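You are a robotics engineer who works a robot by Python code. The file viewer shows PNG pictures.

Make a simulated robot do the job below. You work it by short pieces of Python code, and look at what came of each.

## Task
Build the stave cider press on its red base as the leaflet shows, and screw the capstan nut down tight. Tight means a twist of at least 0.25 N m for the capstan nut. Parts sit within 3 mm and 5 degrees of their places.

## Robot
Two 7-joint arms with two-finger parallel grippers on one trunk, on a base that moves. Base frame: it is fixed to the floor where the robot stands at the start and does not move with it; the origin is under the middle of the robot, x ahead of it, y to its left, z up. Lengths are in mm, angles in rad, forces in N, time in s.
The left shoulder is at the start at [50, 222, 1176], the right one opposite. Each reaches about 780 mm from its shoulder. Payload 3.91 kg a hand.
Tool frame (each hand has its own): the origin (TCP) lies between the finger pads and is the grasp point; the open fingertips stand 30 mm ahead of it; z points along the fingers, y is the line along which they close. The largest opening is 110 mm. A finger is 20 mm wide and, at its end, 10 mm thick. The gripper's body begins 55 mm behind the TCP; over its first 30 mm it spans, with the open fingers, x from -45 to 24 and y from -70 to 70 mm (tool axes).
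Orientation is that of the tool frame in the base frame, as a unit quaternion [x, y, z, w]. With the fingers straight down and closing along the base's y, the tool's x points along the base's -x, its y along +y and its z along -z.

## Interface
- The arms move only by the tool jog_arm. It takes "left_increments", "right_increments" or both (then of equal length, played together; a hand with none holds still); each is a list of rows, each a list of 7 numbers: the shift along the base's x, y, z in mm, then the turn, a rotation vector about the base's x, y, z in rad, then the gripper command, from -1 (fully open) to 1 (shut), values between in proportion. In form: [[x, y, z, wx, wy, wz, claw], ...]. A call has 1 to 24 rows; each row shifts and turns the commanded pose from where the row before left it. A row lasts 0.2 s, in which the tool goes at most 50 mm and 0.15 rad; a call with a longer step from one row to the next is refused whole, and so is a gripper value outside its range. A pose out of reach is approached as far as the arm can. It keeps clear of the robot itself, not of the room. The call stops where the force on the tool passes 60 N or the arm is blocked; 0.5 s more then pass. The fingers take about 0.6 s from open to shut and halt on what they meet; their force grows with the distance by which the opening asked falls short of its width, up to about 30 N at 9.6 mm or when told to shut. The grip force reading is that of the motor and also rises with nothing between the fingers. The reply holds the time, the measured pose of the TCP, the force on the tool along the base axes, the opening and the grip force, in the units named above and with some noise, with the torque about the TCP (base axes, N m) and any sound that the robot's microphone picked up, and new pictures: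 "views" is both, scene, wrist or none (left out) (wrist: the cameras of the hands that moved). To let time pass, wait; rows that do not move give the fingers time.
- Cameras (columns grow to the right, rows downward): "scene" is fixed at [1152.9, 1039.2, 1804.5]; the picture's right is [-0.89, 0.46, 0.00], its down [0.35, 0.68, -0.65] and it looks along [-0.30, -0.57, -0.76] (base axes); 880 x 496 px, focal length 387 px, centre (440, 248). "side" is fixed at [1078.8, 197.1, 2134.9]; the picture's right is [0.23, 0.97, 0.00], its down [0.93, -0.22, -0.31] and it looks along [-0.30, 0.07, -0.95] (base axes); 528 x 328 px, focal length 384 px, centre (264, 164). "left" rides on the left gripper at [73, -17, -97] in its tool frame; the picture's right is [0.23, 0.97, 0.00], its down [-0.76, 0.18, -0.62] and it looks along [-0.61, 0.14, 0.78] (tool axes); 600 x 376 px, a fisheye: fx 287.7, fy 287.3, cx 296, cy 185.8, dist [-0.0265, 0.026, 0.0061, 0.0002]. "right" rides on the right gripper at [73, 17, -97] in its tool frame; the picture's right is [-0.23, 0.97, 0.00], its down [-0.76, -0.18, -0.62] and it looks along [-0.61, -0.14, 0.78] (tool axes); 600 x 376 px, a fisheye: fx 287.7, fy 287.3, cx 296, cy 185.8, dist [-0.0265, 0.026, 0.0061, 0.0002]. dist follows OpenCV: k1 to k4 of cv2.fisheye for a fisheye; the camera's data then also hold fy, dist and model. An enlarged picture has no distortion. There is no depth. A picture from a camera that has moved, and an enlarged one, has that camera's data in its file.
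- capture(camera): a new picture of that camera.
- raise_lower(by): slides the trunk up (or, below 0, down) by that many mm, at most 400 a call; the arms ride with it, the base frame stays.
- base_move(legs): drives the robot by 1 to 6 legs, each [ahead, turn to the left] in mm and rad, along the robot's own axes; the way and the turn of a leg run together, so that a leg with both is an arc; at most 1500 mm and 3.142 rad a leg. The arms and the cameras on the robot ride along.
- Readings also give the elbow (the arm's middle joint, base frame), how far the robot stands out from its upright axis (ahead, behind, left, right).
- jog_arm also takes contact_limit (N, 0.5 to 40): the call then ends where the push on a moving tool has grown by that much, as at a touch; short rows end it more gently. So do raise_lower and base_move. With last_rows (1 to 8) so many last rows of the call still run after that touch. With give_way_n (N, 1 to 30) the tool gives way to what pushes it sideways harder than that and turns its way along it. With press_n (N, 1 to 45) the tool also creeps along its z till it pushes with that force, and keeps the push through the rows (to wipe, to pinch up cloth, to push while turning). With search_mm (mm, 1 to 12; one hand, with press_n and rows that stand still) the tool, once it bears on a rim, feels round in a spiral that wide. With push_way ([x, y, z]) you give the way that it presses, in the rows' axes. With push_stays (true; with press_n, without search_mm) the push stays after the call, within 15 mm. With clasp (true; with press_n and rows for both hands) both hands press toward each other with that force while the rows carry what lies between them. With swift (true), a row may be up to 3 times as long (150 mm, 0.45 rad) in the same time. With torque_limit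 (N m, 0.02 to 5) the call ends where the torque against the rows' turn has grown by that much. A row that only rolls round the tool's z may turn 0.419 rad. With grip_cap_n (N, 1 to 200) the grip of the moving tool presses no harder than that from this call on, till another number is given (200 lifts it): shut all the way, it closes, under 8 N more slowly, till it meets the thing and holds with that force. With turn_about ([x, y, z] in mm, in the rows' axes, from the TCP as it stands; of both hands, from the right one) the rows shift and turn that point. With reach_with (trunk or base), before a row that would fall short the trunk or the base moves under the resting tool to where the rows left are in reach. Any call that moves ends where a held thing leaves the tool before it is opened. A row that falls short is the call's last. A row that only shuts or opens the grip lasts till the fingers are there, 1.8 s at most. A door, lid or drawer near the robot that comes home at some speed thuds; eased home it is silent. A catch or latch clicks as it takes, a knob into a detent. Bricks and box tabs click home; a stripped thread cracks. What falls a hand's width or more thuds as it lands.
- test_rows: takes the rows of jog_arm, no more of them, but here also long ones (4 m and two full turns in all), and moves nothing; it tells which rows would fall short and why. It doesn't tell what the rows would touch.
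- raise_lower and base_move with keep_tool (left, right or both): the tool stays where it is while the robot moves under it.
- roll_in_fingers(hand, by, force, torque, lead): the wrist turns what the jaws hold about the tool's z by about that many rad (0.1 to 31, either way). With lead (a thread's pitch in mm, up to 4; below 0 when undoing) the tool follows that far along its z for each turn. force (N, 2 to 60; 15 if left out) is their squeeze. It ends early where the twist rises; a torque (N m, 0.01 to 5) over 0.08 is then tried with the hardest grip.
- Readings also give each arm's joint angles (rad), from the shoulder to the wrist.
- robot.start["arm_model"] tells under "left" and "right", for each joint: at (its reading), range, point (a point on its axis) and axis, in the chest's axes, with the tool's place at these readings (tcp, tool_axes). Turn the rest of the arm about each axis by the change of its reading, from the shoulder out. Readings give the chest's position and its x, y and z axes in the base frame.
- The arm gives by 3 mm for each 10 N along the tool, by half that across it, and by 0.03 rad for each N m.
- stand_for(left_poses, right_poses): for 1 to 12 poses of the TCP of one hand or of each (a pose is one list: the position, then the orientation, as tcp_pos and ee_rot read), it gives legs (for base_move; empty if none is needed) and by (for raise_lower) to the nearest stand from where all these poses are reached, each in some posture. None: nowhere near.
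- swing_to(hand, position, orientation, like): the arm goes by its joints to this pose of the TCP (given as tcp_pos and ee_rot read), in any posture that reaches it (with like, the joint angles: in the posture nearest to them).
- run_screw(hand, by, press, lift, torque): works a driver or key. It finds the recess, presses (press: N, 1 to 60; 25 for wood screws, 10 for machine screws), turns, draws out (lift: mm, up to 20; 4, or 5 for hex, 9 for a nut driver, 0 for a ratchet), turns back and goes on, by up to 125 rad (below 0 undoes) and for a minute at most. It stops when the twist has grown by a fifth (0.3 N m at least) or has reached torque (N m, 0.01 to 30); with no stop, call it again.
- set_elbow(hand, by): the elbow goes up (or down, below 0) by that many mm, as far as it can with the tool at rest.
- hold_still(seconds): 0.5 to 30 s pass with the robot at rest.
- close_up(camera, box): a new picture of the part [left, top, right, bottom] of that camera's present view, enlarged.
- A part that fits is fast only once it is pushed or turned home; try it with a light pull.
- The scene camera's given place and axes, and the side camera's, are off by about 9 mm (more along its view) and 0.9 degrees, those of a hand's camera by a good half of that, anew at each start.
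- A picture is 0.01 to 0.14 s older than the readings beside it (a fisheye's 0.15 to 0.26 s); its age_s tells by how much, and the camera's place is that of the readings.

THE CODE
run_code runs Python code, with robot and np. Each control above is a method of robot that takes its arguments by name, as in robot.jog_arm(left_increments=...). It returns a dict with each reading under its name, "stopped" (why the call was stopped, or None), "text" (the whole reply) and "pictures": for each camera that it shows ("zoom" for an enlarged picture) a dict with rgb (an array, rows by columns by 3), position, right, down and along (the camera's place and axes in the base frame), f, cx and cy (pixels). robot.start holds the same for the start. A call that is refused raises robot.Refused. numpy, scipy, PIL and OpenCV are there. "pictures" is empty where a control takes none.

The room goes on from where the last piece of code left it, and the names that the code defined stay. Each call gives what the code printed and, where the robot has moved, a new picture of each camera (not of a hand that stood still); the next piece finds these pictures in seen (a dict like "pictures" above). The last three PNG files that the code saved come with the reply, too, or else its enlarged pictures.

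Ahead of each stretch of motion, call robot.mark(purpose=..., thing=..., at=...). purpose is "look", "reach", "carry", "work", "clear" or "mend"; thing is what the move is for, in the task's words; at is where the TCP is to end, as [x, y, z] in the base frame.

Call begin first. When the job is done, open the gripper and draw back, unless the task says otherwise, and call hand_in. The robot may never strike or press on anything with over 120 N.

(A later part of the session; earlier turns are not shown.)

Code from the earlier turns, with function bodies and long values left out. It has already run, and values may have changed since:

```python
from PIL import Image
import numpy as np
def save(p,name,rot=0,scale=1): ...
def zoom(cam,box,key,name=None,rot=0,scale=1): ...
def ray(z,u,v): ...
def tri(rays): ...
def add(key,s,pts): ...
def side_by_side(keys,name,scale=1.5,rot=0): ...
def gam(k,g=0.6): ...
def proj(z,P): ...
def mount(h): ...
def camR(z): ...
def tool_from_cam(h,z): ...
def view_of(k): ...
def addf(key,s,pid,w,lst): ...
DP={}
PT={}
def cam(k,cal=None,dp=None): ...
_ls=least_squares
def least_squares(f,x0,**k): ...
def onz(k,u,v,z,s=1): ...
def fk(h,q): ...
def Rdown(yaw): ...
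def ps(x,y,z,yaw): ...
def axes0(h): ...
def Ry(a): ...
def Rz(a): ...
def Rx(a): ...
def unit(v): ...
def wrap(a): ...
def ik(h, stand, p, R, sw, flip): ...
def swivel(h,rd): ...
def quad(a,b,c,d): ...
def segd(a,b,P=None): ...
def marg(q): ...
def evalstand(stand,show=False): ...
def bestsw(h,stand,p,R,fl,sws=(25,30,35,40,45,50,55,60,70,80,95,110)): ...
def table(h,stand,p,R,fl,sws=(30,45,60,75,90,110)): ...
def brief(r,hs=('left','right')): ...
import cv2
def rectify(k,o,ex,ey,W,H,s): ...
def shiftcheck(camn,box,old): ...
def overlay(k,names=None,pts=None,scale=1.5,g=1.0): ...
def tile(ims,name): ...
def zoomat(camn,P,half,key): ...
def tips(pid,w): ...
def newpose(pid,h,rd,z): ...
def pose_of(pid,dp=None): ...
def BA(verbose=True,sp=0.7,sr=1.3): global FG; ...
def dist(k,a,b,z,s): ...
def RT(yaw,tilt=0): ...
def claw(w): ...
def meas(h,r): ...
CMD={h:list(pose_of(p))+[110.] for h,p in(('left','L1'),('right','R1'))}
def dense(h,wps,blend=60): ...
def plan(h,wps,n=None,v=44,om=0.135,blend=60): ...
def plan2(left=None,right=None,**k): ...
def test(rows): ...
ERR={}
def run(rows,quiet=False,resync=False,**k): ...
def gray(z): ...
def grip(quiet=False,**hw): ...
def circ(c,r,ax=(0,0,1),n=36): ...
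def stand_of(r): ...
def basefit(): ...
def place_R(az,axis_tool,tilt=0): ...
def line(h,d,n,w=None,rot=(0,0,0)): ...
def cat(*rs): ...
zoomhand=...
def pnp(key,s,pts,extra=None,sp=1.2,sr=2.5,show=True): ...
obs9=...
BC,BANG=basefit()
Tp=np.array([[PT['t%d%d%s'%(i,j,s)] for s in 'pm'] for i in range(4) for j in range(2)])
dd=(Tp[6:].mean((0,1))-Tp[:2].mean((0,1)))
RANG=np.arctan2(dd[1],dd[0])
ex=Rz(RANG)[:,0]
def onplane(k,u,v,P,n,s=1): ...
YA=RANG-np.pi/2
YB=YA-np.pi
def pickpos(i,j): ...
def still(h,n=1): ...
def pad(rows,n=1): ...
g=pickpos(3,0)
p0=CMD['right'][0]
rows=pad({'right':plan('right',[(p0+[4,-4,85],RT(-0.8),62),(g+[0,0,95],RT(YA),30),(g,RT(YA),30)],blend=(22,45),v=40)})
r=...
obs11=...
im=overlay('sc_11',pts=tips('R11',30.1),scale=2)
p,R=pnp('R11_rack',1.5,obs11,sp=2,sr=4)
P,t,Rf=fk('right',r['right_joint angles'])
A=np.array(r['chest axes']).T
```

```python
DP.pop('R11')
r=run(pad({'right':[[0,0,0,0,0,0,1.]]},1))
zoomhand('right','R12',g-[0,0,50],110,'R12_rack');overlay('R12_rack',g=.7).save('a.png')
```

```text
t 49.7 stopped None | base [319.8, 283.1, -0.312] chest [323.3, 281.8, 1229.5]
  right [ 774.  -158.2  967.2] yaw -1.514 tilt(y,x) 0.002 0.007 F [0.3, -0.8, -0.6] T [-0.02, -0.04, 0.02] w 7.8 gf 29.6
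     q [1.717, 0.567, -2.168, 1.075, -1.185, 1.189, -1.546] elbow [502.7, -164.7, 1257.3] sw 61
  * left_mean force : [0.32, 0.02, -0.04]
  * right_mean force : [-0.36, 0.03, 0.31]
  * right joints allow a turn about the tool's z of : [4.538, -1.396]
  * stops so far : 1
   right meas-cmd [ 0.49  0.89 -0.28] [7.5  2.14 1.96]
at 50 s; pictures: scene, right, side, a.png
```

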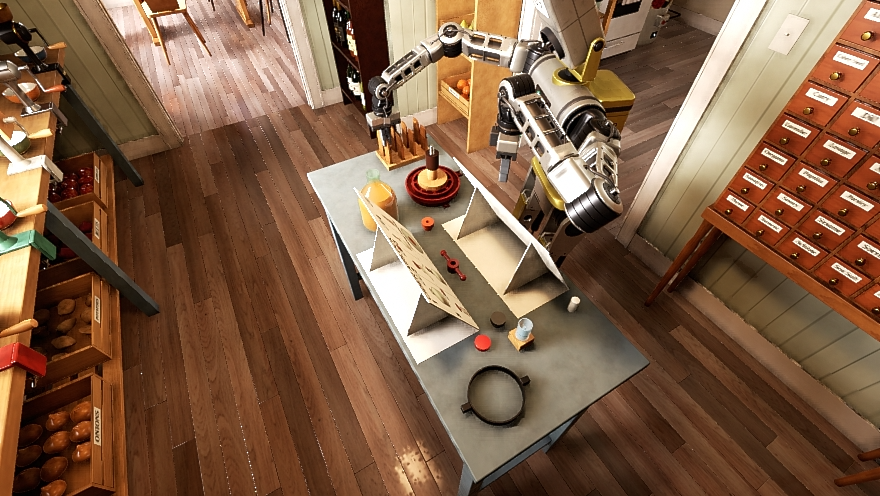

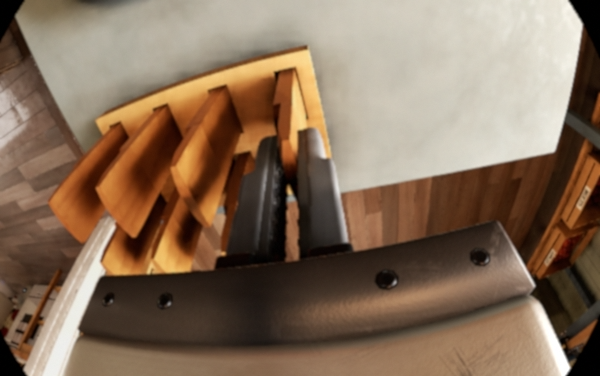

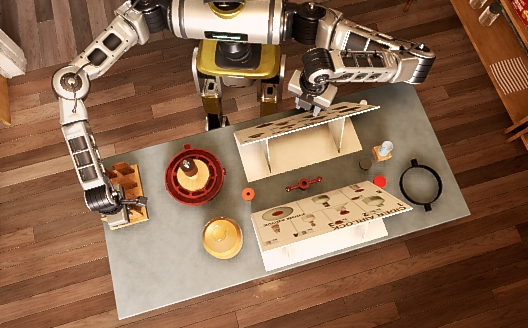

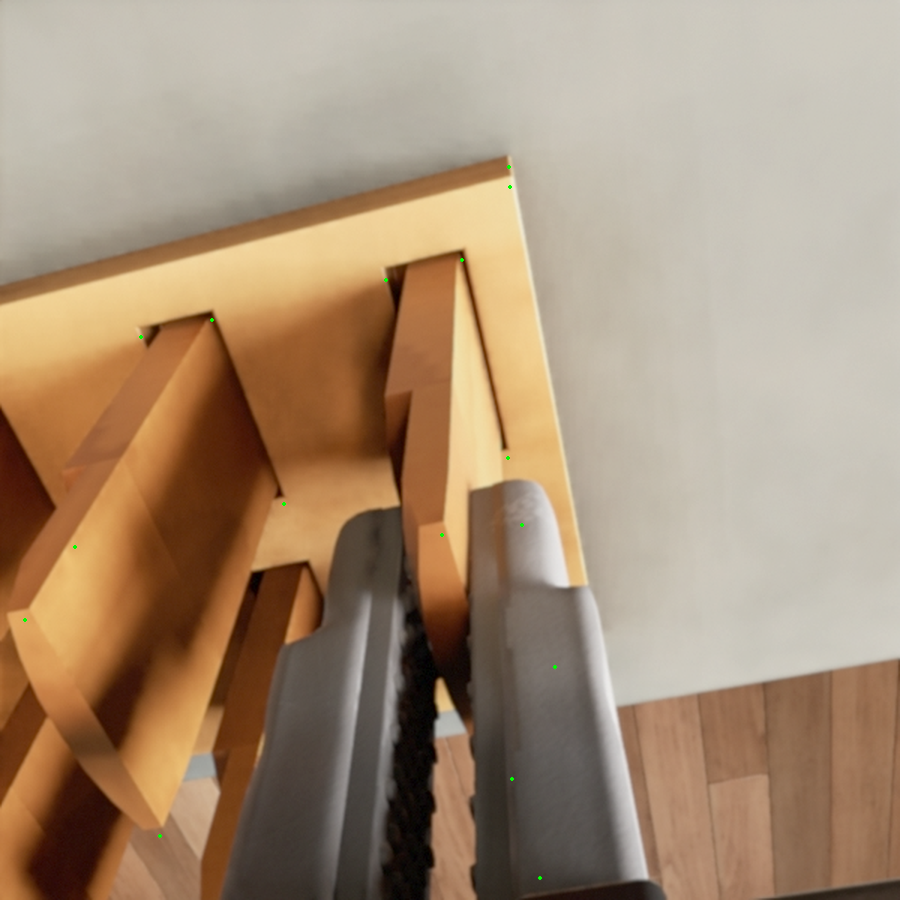

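```python
obs12={'t20p':(31,608),'t20m':(165,826),'h20p':(213,311),'h20po':(138,328),'h20m':(285,496),'h30p':(465,248),'h30po':(384,268),'h30m':(509,448),'rackFP':(513,175),'rackFPb':(510,155)}
p,R=pnp('R12_rack',1.5,obs12,sp=2,sr=4);print(p,R[:,2]*1000,CMD['right'][0],[R.T@(PT[n]-p) for n in('t30p','t30m')])
CMD['right'][0],CMD['right'][1]=p,R
SL=118.2;RS=60.4
def slotpos(k,above):
    a=BANG+k*np.pi/4;return BC+[RS*np.cos(a),RS*np.sin(a),above+SL+3]
def slotyaw(k,y0,turns=0):return y0+BANG-RANG+k*np.pi/4-np.pi+2*np.pi*turns
hv=slotpos(1,18);y1=slotyaw(1,YA)
rows=pad({'right':plan('right',[(g+[0,0,80],RT(YA),0),((790,30,1046),RT(YA-1.6),0),(hv+[4,4,14],RT(y1),0),(hv,RT(y1),0)],blend=(38,60,12),v=42,om=0.145)},3)
if test(rows):
    robot.mark(purpose='carry',thing='stave 1 into its slot in the base',at=slotpos(1,-15).round().tolist())
    r=run(rows)
    def stavepts(x0=0,y0=4.2,z0=3,ry=0,rx=0,sg=1):
        # corners in the tool frame; sg=+1: flat face toward tool +y
        L={'tin':(19.7,0,0),'ton':(19.7,-3,0),'sin':(19.7,0,40),'son':(19.7,-9.7,40),'bin':(19.7,0,SL),'bon':(19.7,-9.7,SL),'bif':(-19.7,0,SL),'bof':(-19.7,-9.7,SL),'tif':(-19.7,0,0),'sof':(-19.7,-9.7,40)}
        M=Ry(ry/1000)@Rx(rx/1000);return {n:np.array([x0,sg*y0,z0])+M@(np.array(v)*[1,sg,1]) for n,v in L.items()}
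    def look(pid,k,sg=1,half=62):
        b=slotpos(k,0)*[1,1,0]+[0,0,BC[2]+25]
        zoomhand('right',pid,b+(BC-b)*[.25,.25,0]+[0,0,15],half+25,pid+'_a');zoomat('scene',b,19,'sc_'+pid);zoomat('side',b,20,'sd_'+pid)
        p,R=pose_of(pid);pp=[p+R@v for v in stavepts(sg=sg).values()];nm=[n for n in PT if n[0]=='s']
        overlay(pid+'_a',nm,pp,scale=1.8,g=.7).save('a.png')
        tile([overlay('sc_'+pid,nm,pp,scale=1.5,g=.7).crop((260,0,1060,744)),overlay('sd_'+pid,nm,pp,scale=2.25,g=.7).crop((194,0,994,738))],'b.png')
    look('R13',1)
```

```text
pnp R12 [-1.28 -1.52  0.6  -4.15 -6.76 -0.24] rms px 0.81
[ 773.3  -160.19  966.73] [   4.61    3.35 -999.98] [ 774.08 -159.56  966.4 ] [array([20.26,  4.97,  3.53]), array([-19.13,   5.04,   3.43])]
24 rows: every row is in reach
t 54.6 stopped None | base [319.8, 283.1, -0.312] chest [323.8, 281.0, 1232.0]
  right [ 728.7   98.4 1024. ] yaw 2.407 tilt(y,x) -0.003 0.003 F [0.9, 0.1, 0.1] T [0.0, -0.01, 0.01] w 7.8 gf 30.4
     q [2.039, 0.218, -2.241, 1.644, -1.086, 1.031, 1.555] elbow [541.3, -72.5, 1351.0] sw 50
  * left_mean force : [0.28, -0.07, 0.09]
  * right_mean force : [-0.12, -0.24, -0.52]
  * right joints allow a turn about the tool's z of : [1.571, -4.538]
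  * stops so far : 1
   right meas-cmd [ 0.34  2.69 -0.62] [ 2.73 -4.77 -0.41]
at 55 s; pictures: scene, right, side, a.png, b.png
```

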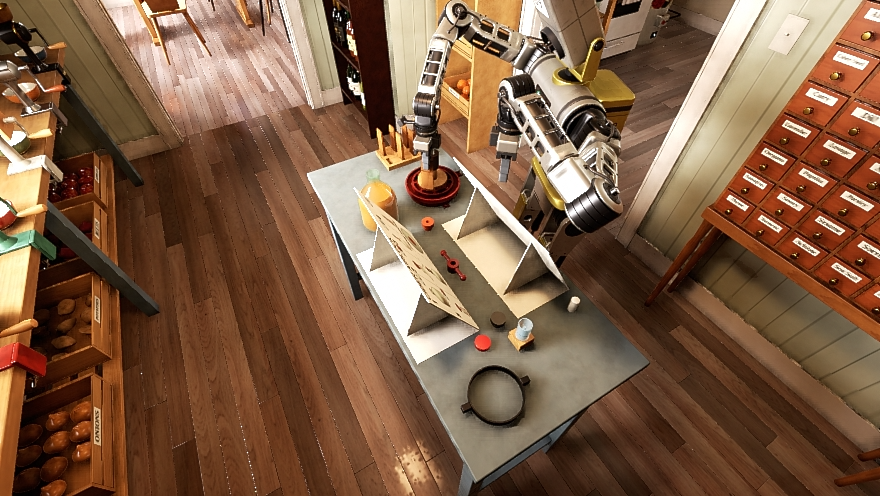

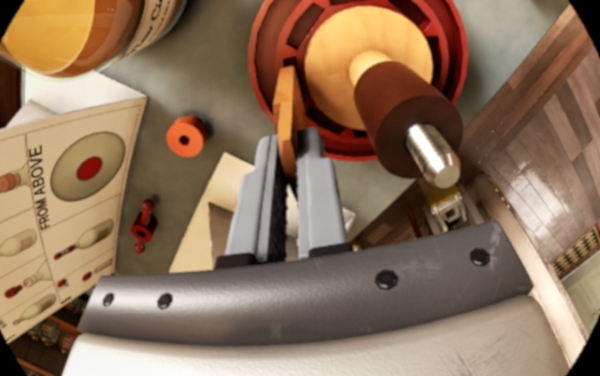

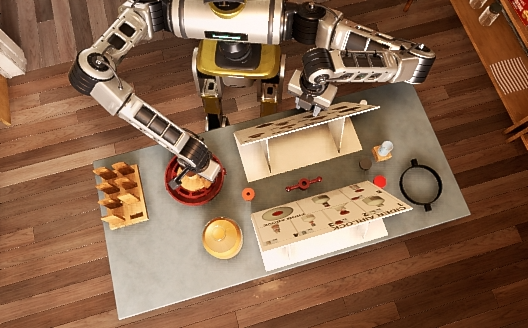

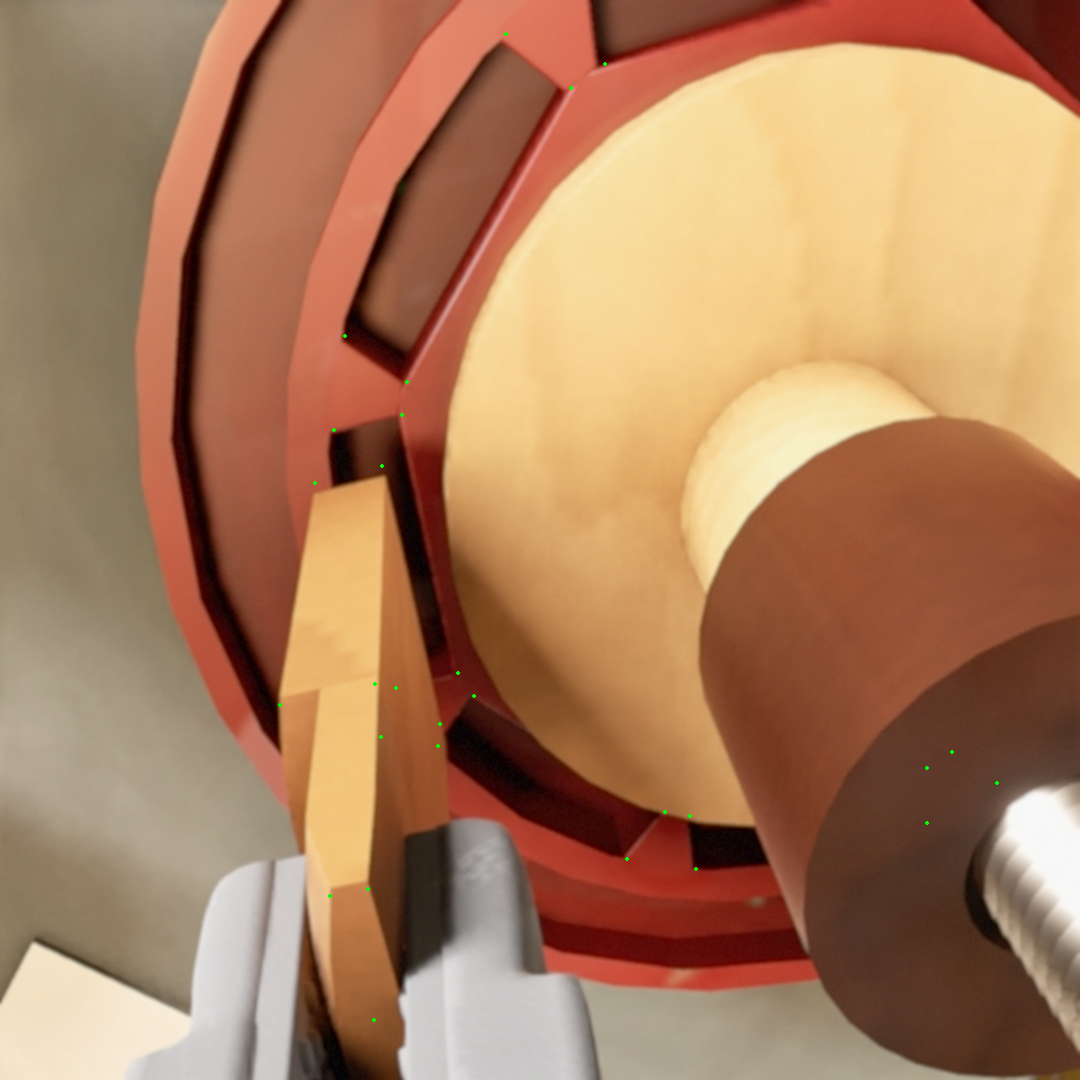

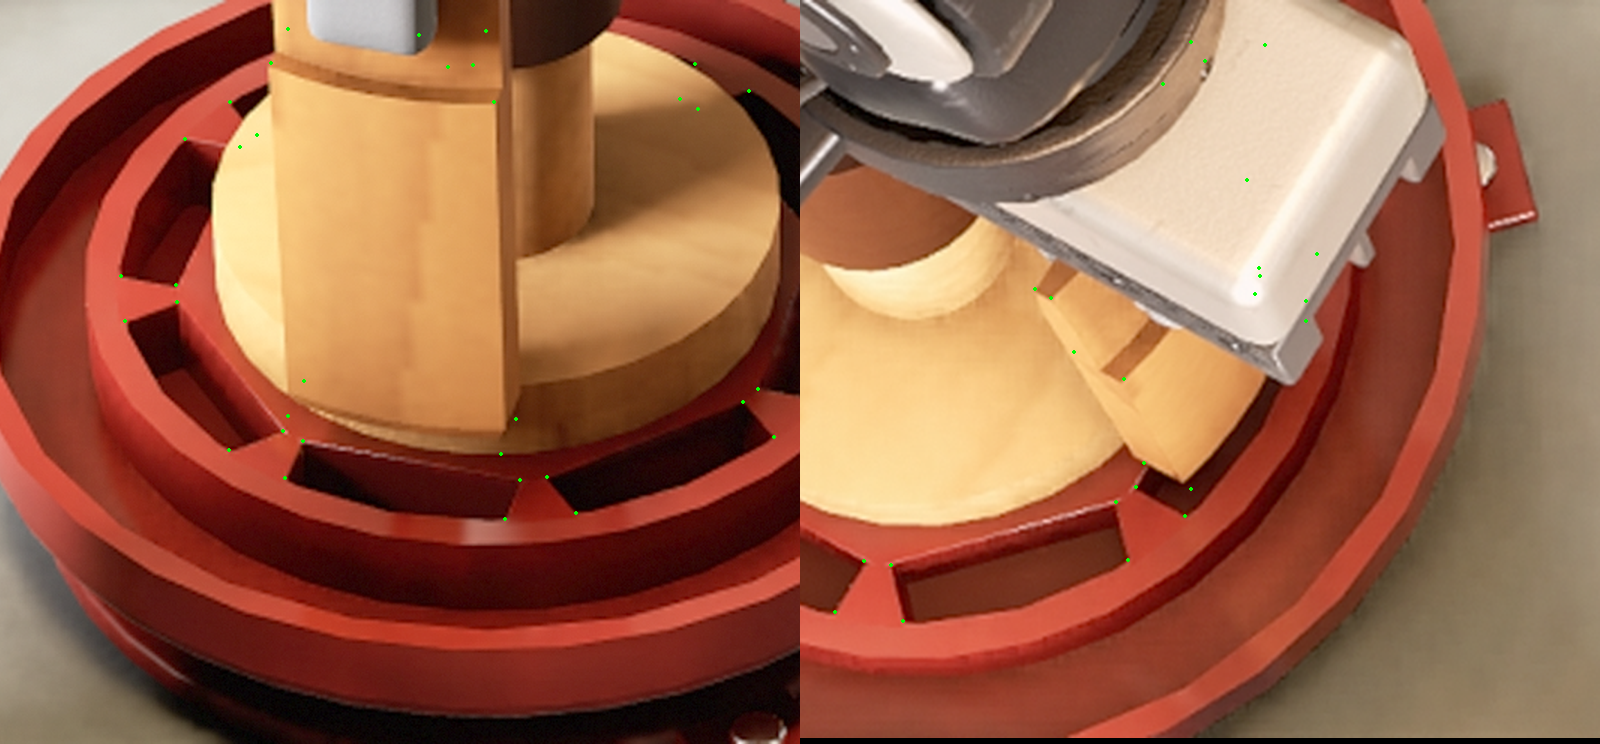

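```python
LC=112.7;TH=10.0
def stavepts(x0=0,y0=4.2,z0=3,ry=0,rx=0,sg=1,lc=None):
    lc=LC if lc is None else lc
    L={'tin':(19.7,0,0),'ton':(19.7,-3,0),'sin':(19.7,0,40),'son':(19.7,-TH,40),'bin':(19.7,0,lc),'bon':(19.7,-TH,lc),'bif':(-19.7,0,lc),'bof':(-19.7,-TH,lc),'tif':(-19.7,0,0),'sof':(-19.7,-TH,40)}
    M=Ry(ry/1000)@Rx(rx/1000);return {n:np.array([x0,sg*y0,z0])+M@(np.array(v)*[1,sg,1]) for n,v in L.items()}
def fitstave(pid,k,hand,scene={},side={},sg=1,slc=0.2):
    def f(x):
        dp=dict(DP);dp[pid]=x[:6];p,R=pose_of(pid,dp);sp=stavepts(*x[6:11],sg=sg,lc=x[11]);r=[]
        for key,s,off,ob in((pid+'_a',1.8,0,hand),('sc_'+pid,1.5,260,scene),('sd_'+pid,2.25,-606,side)):
            c=cam(key,None,dp)
            for n,(u,v) in ob.items():r.append((proj(c,p+R@sp[n] if n in sp else PT[n])-np.array([u+off,v])/s)/0.9)
        r.append((x-x0)/[1.5,1.5,1.2,4,4,3,1.2,.4,1.,6,6,slc]);return np.concatenate(r)
    x0=np.array([0,0,0,0,0,0,0,4.2,3,0,0,LC]);o=_ls(f,x0);x=o.x;DP[pid]=x[:6];p,R=pose_of(pid);sp={n:p+R@v for n,v in stavepts(*x[6:11],sg=sg,lc=x[11]).items()}
    B=Rz(BANG+k*np.pi/4);foot=(sp['bin']+sp['bif']+sp['bon']+sp['bof'])/4;e=B.T@(foot-BC)-[61.0,0,0];up=unit(sp['tin']-sp['bin']);t=B.T@(sp['bin']-sp['bif']);yaw=-np.arctan(t[0]/t[1])
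    print('x',x,'rms',np.sqrt(np.mean(o.fun[:-12]**2)).round(2),'max',np.abs(o.fun[:-12]).max().round(1));print('foot off (rad,tan,z)',e,'lean mrad',B.T@up*1000,'yaw mrad',round(yaw*1000,1))
    rot=np.cross(up,[0,0,1])-[0,0,yaw];d=-B@np.r_[e[:2],0]-np.cross(rot,foot-p);d[2]=0
    CMD['right'][0],CMD['right'][1]=p,R;print('corr',d,rot*1000);return d,rot,e[2]
d,rot,hz=fitstave('R13',1,dict(s0oa=(502,39),s0ia=(566,91),s7ib=(601,68),s0ob=(341,339),s0ib=(404,383),s1ia=(398,417),s1oa=(330,432),s2ia=(471,697),s2ob=(626,859),s3oa=(694,870),bin=(386,475),bon=(313,494),son=(279,699),sin=(377,675),tin=(368,882),ton=(330,890)),
 dict(bon=(288,398),bof=(504,432),bif=(520,397),sof=(499,103),son=(271,65)),dict(bon=(1184,483),son=(1120,381)),slc=3)
```

```text
x [ -0.65  -0.72   0.23   1.22  -2.3   -0.48   0.18   4.19   3.98  -3.09  -2.94 113.17] rms 0.97 max 2.8
foot off (rad,tan,z) [ 2.03  1.42 21.65] lean mrad [ -4.74  -0.49 999.99] yaw mrad -0.9
corr [ 0.02 -2.01  0.  ] [-3.84  2.81  0.87]
at 55 s; pictures: none, as the robot has not moved
```

```python
LC=113.2
z0=CMD['right'][0][2]
r=run(cat(line('right',d+[0,0,-12],3,rot=rot),line('right',(0,0,-27),8)),contact_limit=5)
print('went',z0-CMD['right'][0][2],'expected',hz+15-2)
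```

```text
t 57.4 stopped stopped in row 11 (right hand): the force on the tool changed by as much as was asked; the commanded pose now lies on the row's line, as far along as the tool got | base [319.8, 283.1, -0.312] chest [323.1, 281.4, 1231.1]
  right [729.5  95.8 989.2] yaw 2.407 tilt(y,x) -0.003 0.003 F [-0.7, 0.0, 1.4] T [0.0, 0.0, -0.01] w 7.8 gf 29.7
     q [1.937, 0.227, -2.231, 1.63, -1.189, 1.011, 1.593] elbow [550.5, -79.2, 1324.3] sw 52
  * right joints allow a turn about the tool's z of : [1.571, -4.538]
  * stops so far : 1
  * stopped in row 11 (right hand) : the force on the tool changed by as much as was asked; the commanded pose now lies on the row's line, as far along as the tool got
   right meas-cmd [ 1.04 -0.    4.02] [3.24 0.84 0.5 ]
went 34.984485941152116 expected 34.652754806483586
at 57 s; pictures: scene, right, side
```

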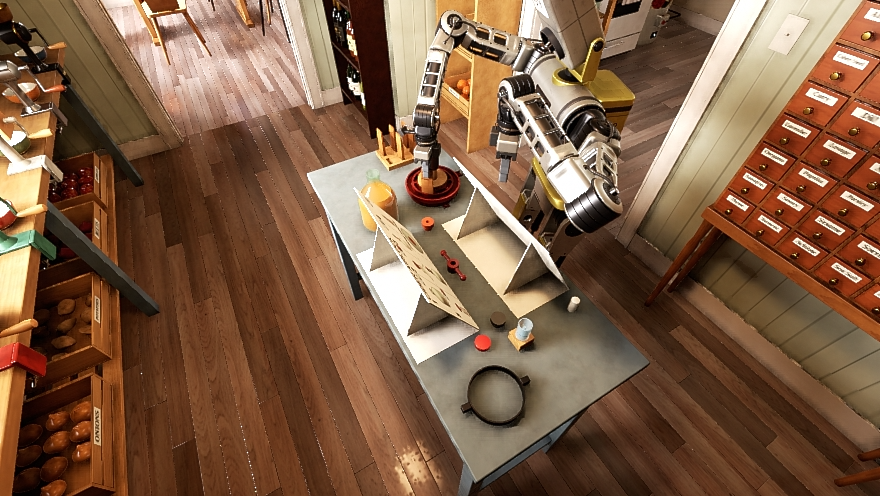

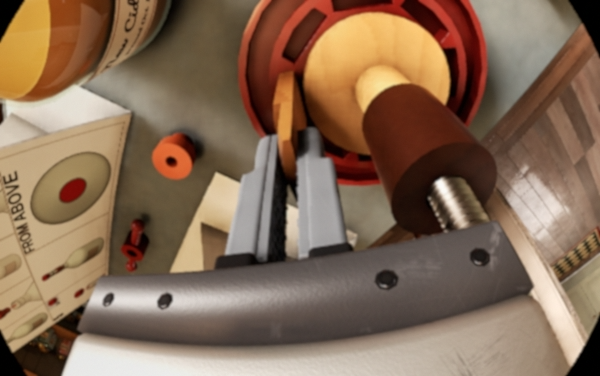

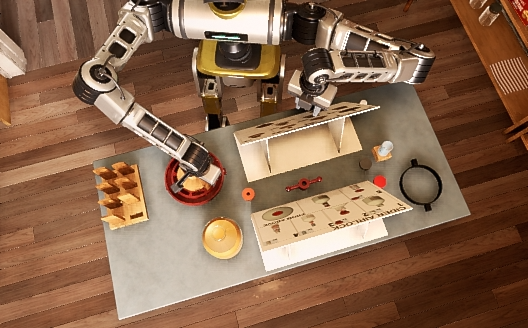

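```python
robot.mark(purpose='work',thing='stave 1, pressed home in its slot',at=CMD['right'][0].round().tolist())
r=run(pad(line('right',(0,0,-4),2),2))
r=run(pad(line('right',(0,0,6),2),2))
```

```text
t 58.3 stopped None | base [319.7, 283.1, -0.312] chest [322.6, 281.7, 1231.2]
  right [729.8  95.8 989.1] yaw 2.407 tilt(y,x) -0.001 0.002 F [-1.9, 0.1, 6.8] T [-0.05, 0.12, -0.01] w 7.8 gf 30.0
     q [1.936, 0.227, -2.229, 1.625, -1.187, 1.012, 1.59] elbow [551.3, -80.7, 1324.5] sw 53
  * left_mean force : [-0.19, 0.17, -0.01]
  * right_mean force : [-2.11, 0.37, 6.74]
  * right joints allow a turn about the tool's z of : [1.571, -4.538]
  * stops so far : 1
   right meas-cmd [0.27 0.02 3.9 ] [-0.45  2.22 -0.22]
t 59.2 stopped None | base [319.8, 283.1, -0.312] chest [323.2, 281.5, 1231.1]
  right [729.4  96.4 990.2] yaw 2.410 tilt(y,x) 0.001 0.003 F [-1.6, 1.8, -0.5] T [0.15, 0.16, 0.0] w 7.8 gf 30.1
     q [1.937, 0.23, -2.225, 1.625, -1.182, 1.018, 1.585] elbow [549.6, -80.2, 1325.7] sw 53
  * left_mean force : [0.52, -0.17, 0.04]
  * right_mean force : [-1.17, 1.07, -0.49]
  * right joints allow a turn about the tool's z of : [1.571, -4.538]
  * stops so far : 1
   right meas-cmd [ 0.41 -0.35 -1.17] [-0.54  3.44  1.67]
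at 59 s; pictures: scene, side
```

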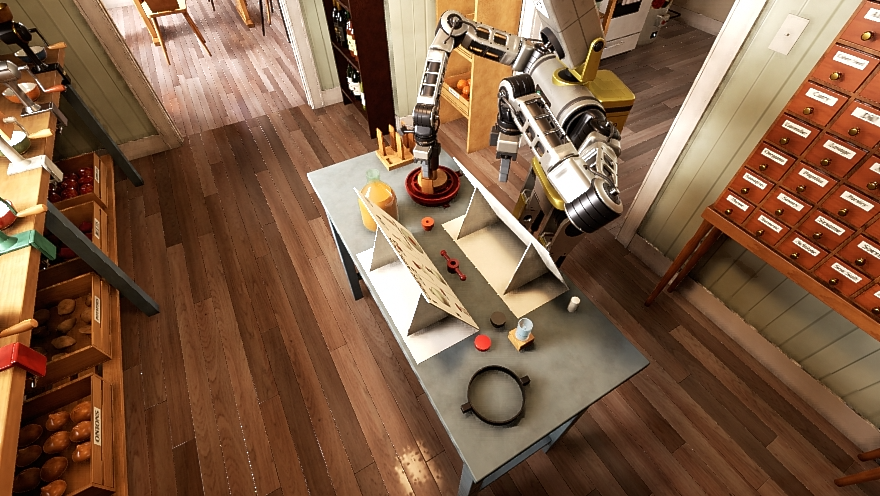

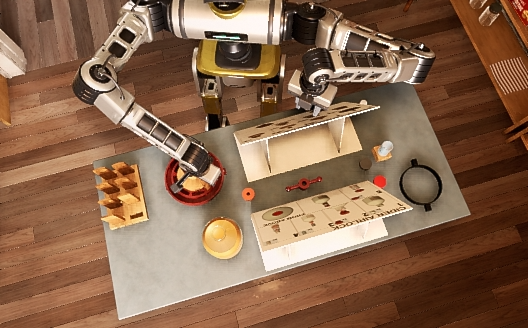

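```python
r=run(line('right',(-0.4,0.4,-2.5),1),quiet=True)
SL=116.0;NP=[13]
def newid():NP[0]+=1;return 'R%d'%NP[0]
def fetch(n,i,j,y0,vias):
    p0,R0,_=CMD['right'];g=pickpos(i,j)
    robot.mark(purpose='clear',thing='stave %d'%(n-1),at=(p0+[0,0,55]).round().tolist())
    r=grip(right=24,quiet=True)
    w=[(p0+[0,0,38],R0,24)]+vias+[(g+[0,0,50],RT(y0),30),(g,RT(y0),30)]
    rows={'right':plan('right',w,blend=[10]+[50]*len(vias)+[18],v=42,om=0.145)}
    if not test(rows):return None
    robot.mark(purpose='reach',thing='stave %d'%n,at=g.round().tolist())
    r=run(rows,quiet=True)
    print('at rack: meas-cmd',*ERR['right'],'F',r['right_contact_force'])
    if r['stopped'] or np.linalg.norm(r['right_contact_force'])>4 or np.abs(ERR['right'][0]).max()>3.5:brief(r,['right']);return None
    r=grip(right=0,quiet=True);print('width',r['right_gripper_width'],'F',r.get('right_mean force'),'T',r['right_ft_torque'],'meas-cmd',*ERR['right'])
    return g if 6.5<r['right_gripper_width']<9 else None
def carry(n,k,yk,vias,blend,above=10,sg=1,drop=14):
    hv=slotpos(k,above)
    rows=pad({'right':plan('right',vias+[(hv+[0,0,drop],RT(yk),0),(hv,RT(yk),0)],blend=blend,v=42,om=0.145)},3)
    if not test(rows):return
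    robot.mark(purpose='carry',thing='stave %d into its slot in the base'%n,at=slotpos(k,-15).round().tolist())
    r=run(rows);pid=newid();print(pid);look(pid,k,sg);return pid
g=fetch(2,2,0,YB,[((752,60,1055),RT(y1-0.2),26),((730,-120,1045),RT(YB),30)])
if g is not None:
    y7=slotyaw(7,YB);print(y7)
    pid=carry(2,7,y7,[(g+[0,0,30],RT(YB),0),(g+[0,0,85],RT(YB),0),((732,-80,1051),RT(YB+0.5),0)],(0,40,40,12),above=12,sg=-1,drop=18)
```

```text
12 rows: every row is in reach
at rack: meas-cmd [ 1.12  0.16 -0.45] [1.12 6.57 4.54] F [-0.1, 0.3, 0.5]
width 7.9 F [0.43, -0.54, -0.04] T [0.0, 0.02, 0.0] meas-cmd [ 1.29  0.2  -0.45] [1.06 6.38 4.6 ]
-2.3047787643644444
24 rows: every row is in reach
t 68.5 stopped None | base [319.8, 283.1, -0.312] chest [323.8, 280.4, 1230.7]
  right [ 732.1   10.7 1016.8] yaw -2.307 tilt(y,x) 0.000 -0.000 F [0.2, -0.6, 0.1] T [0.03, 0.01, 0.04] w 7.9 gf 29.9
     q [1.789, 0.538, -1.955, 1.62, -1.393, 1.295, -0.124] elbow [506.5, -158.0, 1279.1] sw 71
  * left_mean force : [0.09, -0.03, -0.2]
  * right_mean force : [-0.3, -0.11, -0.45]
  * right joints allow a turn about the tool's z of : [3.316, -2.793]
  * stops so far : 1
   right meas-cmd [-0.34 -0.32 -0.88] [-0.91 -1.03 -3.1 ]
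R14
at 69 s; pictures: scene, right, side, a.png, b.png
```

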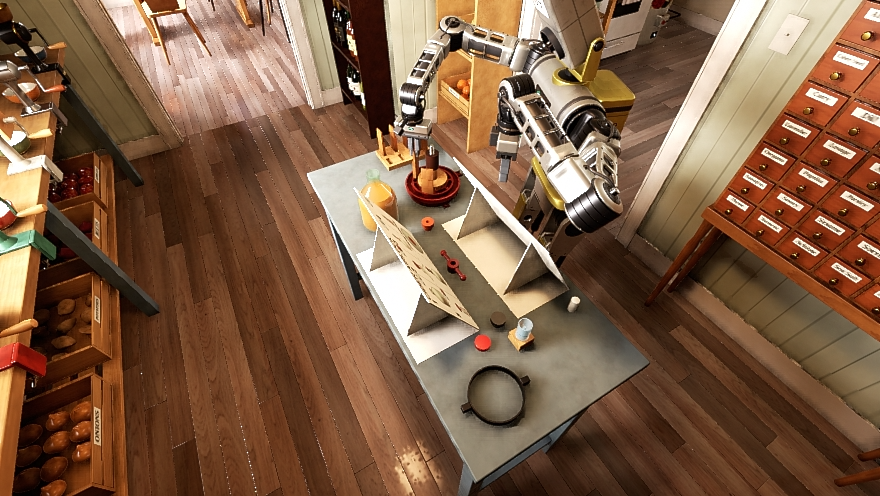

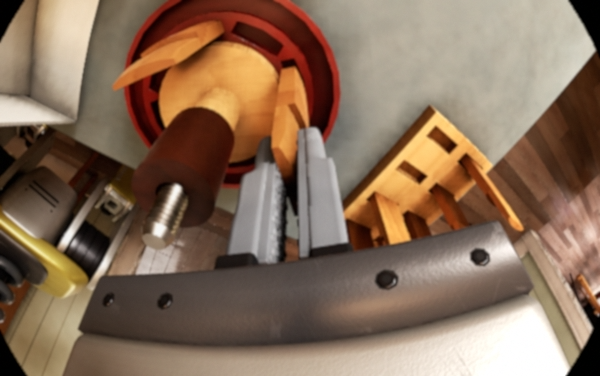

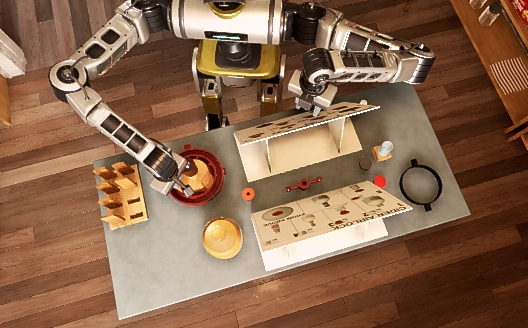

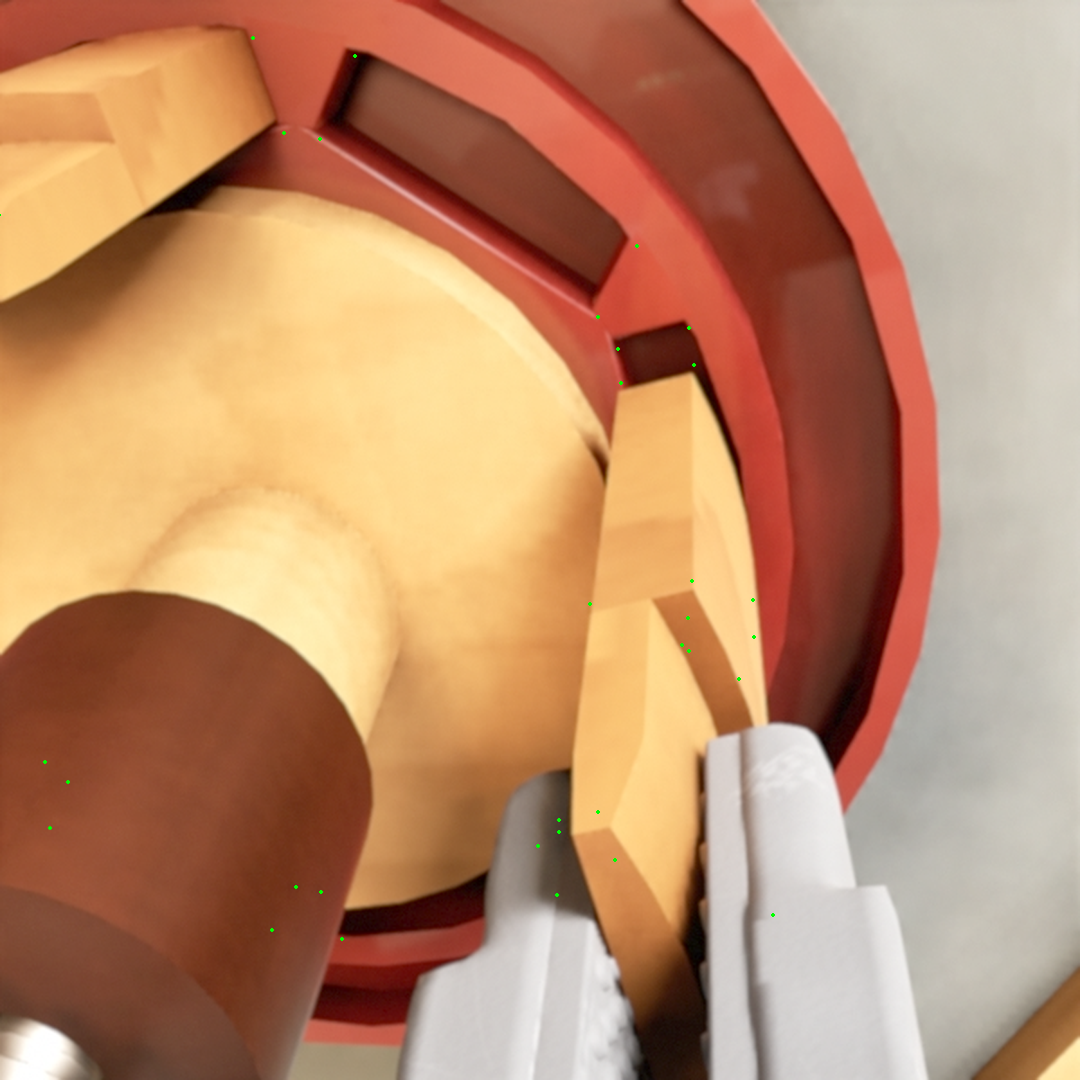

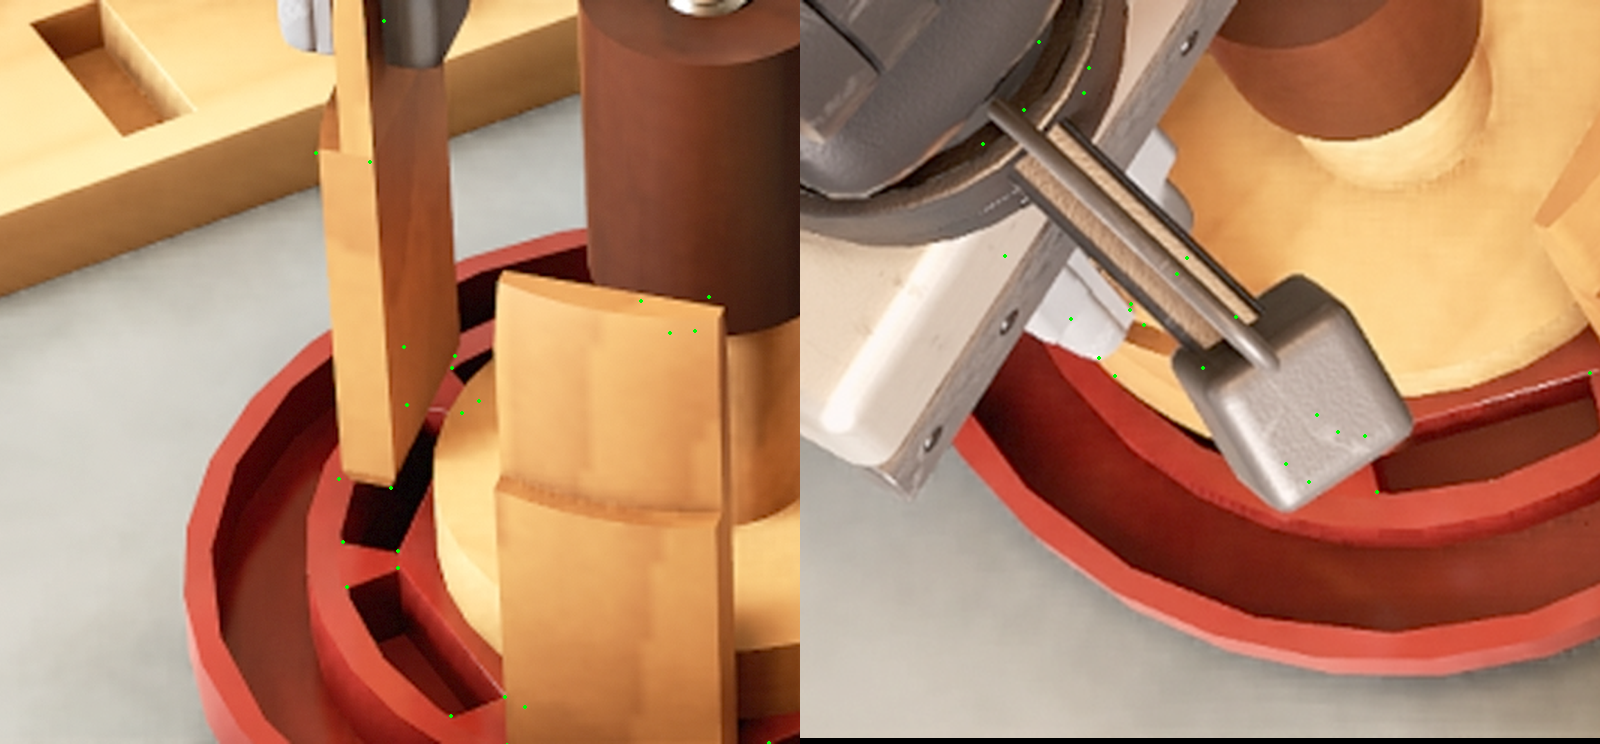

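```python
d,rot,hz=fitstave(pid,7,dict(s1oa=(246,29),s1ia=(277,124),s0ob=(347,46),s0ib=(314,131),s0oa=(630,236),s0ia=(592,308),s7ib=(611,340),s7ob=(686,320),bin=(619,391),bon=(693,373),son=(694,589),sin=(592,612),tin=(572,835),ton=(610,826)),
 dict(bon=(342,472),bin=(393,480),son=(320,150),sin=(372,158)),sg=-1)
def insert(d,rot,hz):
    z0=CMD['right'][0][2];a=max(hz-8,2)
    r=run(cat(line('right',d+[0,0,-a],2,rot=rot),line('right',(0,0,-(hz+13.3-a+5)),8)),contact_limit=5,quiet=True)
    went=z0-CMD['right'][0][2];print('went',went,'expected',hz+13.3);return abs(went-hz-13.3)<2.5 and bool(r['stopped'])
if np.linalg.norm(d)<4: ok=insert(d,rot,hz)
```

```text
x [ -0.33  -0.36   0.07  -6.83   1.18  -0.01  -1.34   3.81   3.29   5.41   7.11 112.9 ] rms 0.91 max 1.7
foot off (rad,tan,z) [ 0.33 -2.37 13.98] lean mrad [   2.03    0.42 1000.  ] yaw mrad -3.1
corr [1.13 2.1  0.  ] [-1.04 -1.79  3.09]
t 71.1 stopped stopped in row 10 (right hand): the force on the tool changed by as much as was asked; the commanded pose now lies on the row's line, as far along as the tool got | base [319.8, 283.1, -0.312] chest [323.6, 280.4, 1230.6]
  right [734.9  13.8 988.3] yaw -2.298 tilt(y,x) -0.006 -0.004 F [-0.3, -0.2, 0.0] T [0.02, 0.07, 0.01] w 7.9 gf 30.3
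     q [1.735, 0.518, -1.974, 1.604, -1.44, 1.248, -0.119] elbow [516.4, -154.0, 1269.1] sw 71
  * right joints allow a turn about the tool's z of : [3.142, -2.793]
  * stops so far : 1
  * stopped in row 10 (right hand) : the force on the tool changed by as much as was asked; the commanded pose now lies on the row's line, as far along as the tool got
went 27.751123221969465 expected 27.28033238763287
at 71 s; pictures: scene, right, side
```

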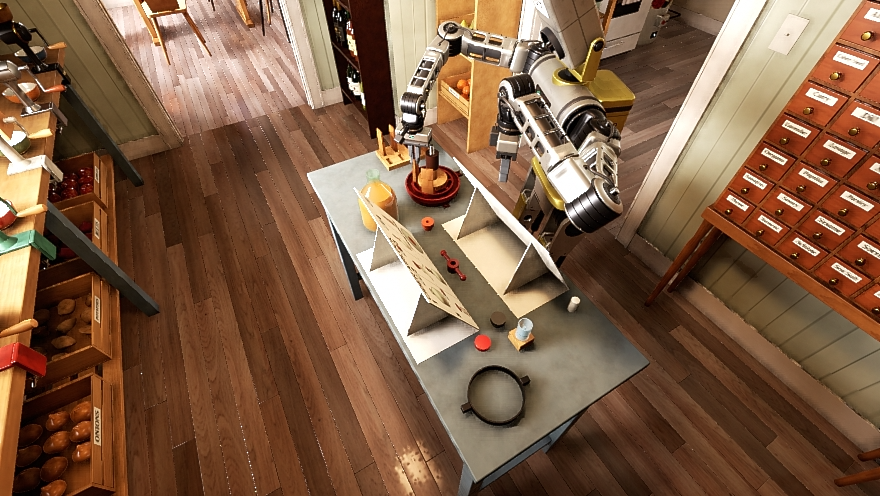

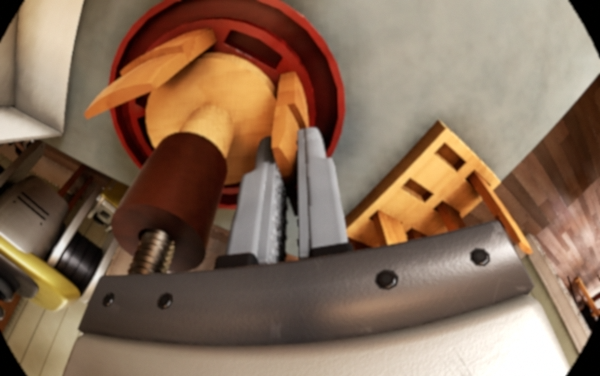

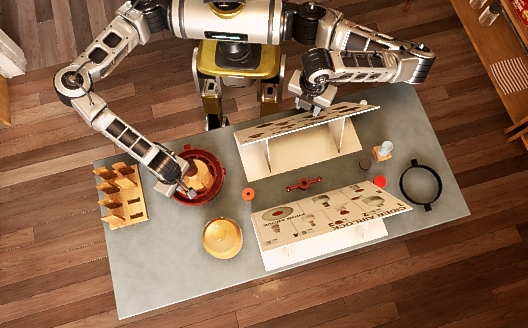

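```python
def radial(k,dr,above):
    a=BANG+k*np.pi/4;return slotpos(k,above)+dr*np.array([np.cos(a),np.sin(a),0])
def carry(n,k,yk,vias,blend,above=12,sg=1):
    hv=slotpos(k,above)
    rows=pad({'right':plan('right',vias+[(hv,RT(yk),0)],blend=blend,v=42,om=0.148)},3)
    if not test(rows):return
    robot.mark(purpose='carry',thing='stave %d into its slot in the base'%n,at=slotpos(k,-15).round().tolist())
    r=run(rows);pid=newid();print(pid);look(pid,k,sg);return pid
g=fetch(3,3,1,YA,[((755,-70,1045),RT(y7+0.35),28)])
if g is not None:
    y0=slotyaw(0,YA);print(y0)
    pid=carry(3,0,y0,[(g+[0,0,30],RT(YA),0),(g+[4,0,80],RT(YA-0.25),0),((796,-90,1046),RT(YA-1.7),0),(radial(0,48,32),RT(y0),0)],(0,35,40,22))
```

```text
11 rows: every row is in reach
at rack: meas-cmd [-1.73 -0.1   0.66] [0.04 3.48 2.06] F [0.3, 0.0, -0.3]
width 7.8 F [0.25, -0.02, 0.34] T [-0.01, -0.02, 0.02] meas-cmd [-1.65 -0.16  0.67] [-0.11  3.2   2.08]
-4.660973254556788
29 rows: every row is in reach
t 81.3 stopped None | base [319.8, 283.1, -0.312] chest [323.7, 280.7, 1231.6]
  right [ 749.6   56.  1018.4] yaw 1.626 tilt(y,x) 0.000 0.003 F [0.4, 0.8, 0.0] T [-0.01, -0.02, -0.02] w 7.8 gf 30.5
     q [1.892, 0.351, -2.105, 1.543, -1.232, 1.18, 2.25] elbow [534.4, -113.6, 1312.2] sw 61
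  * left_mean force : [-0.03, 0.15, -0.02]
  * right_mean force : [-0.45, 0.04, -0.63]
  * right joints allow a turn about the tool's z of : [0.873, -5.236]
  * stops so far : 1
   right meas-cmd [1.6  0.52 1.06] [ 1.68 -0.25  2.1 ]
R15
at 81 s; pictures: scene, right, side, a.png, b.png
```

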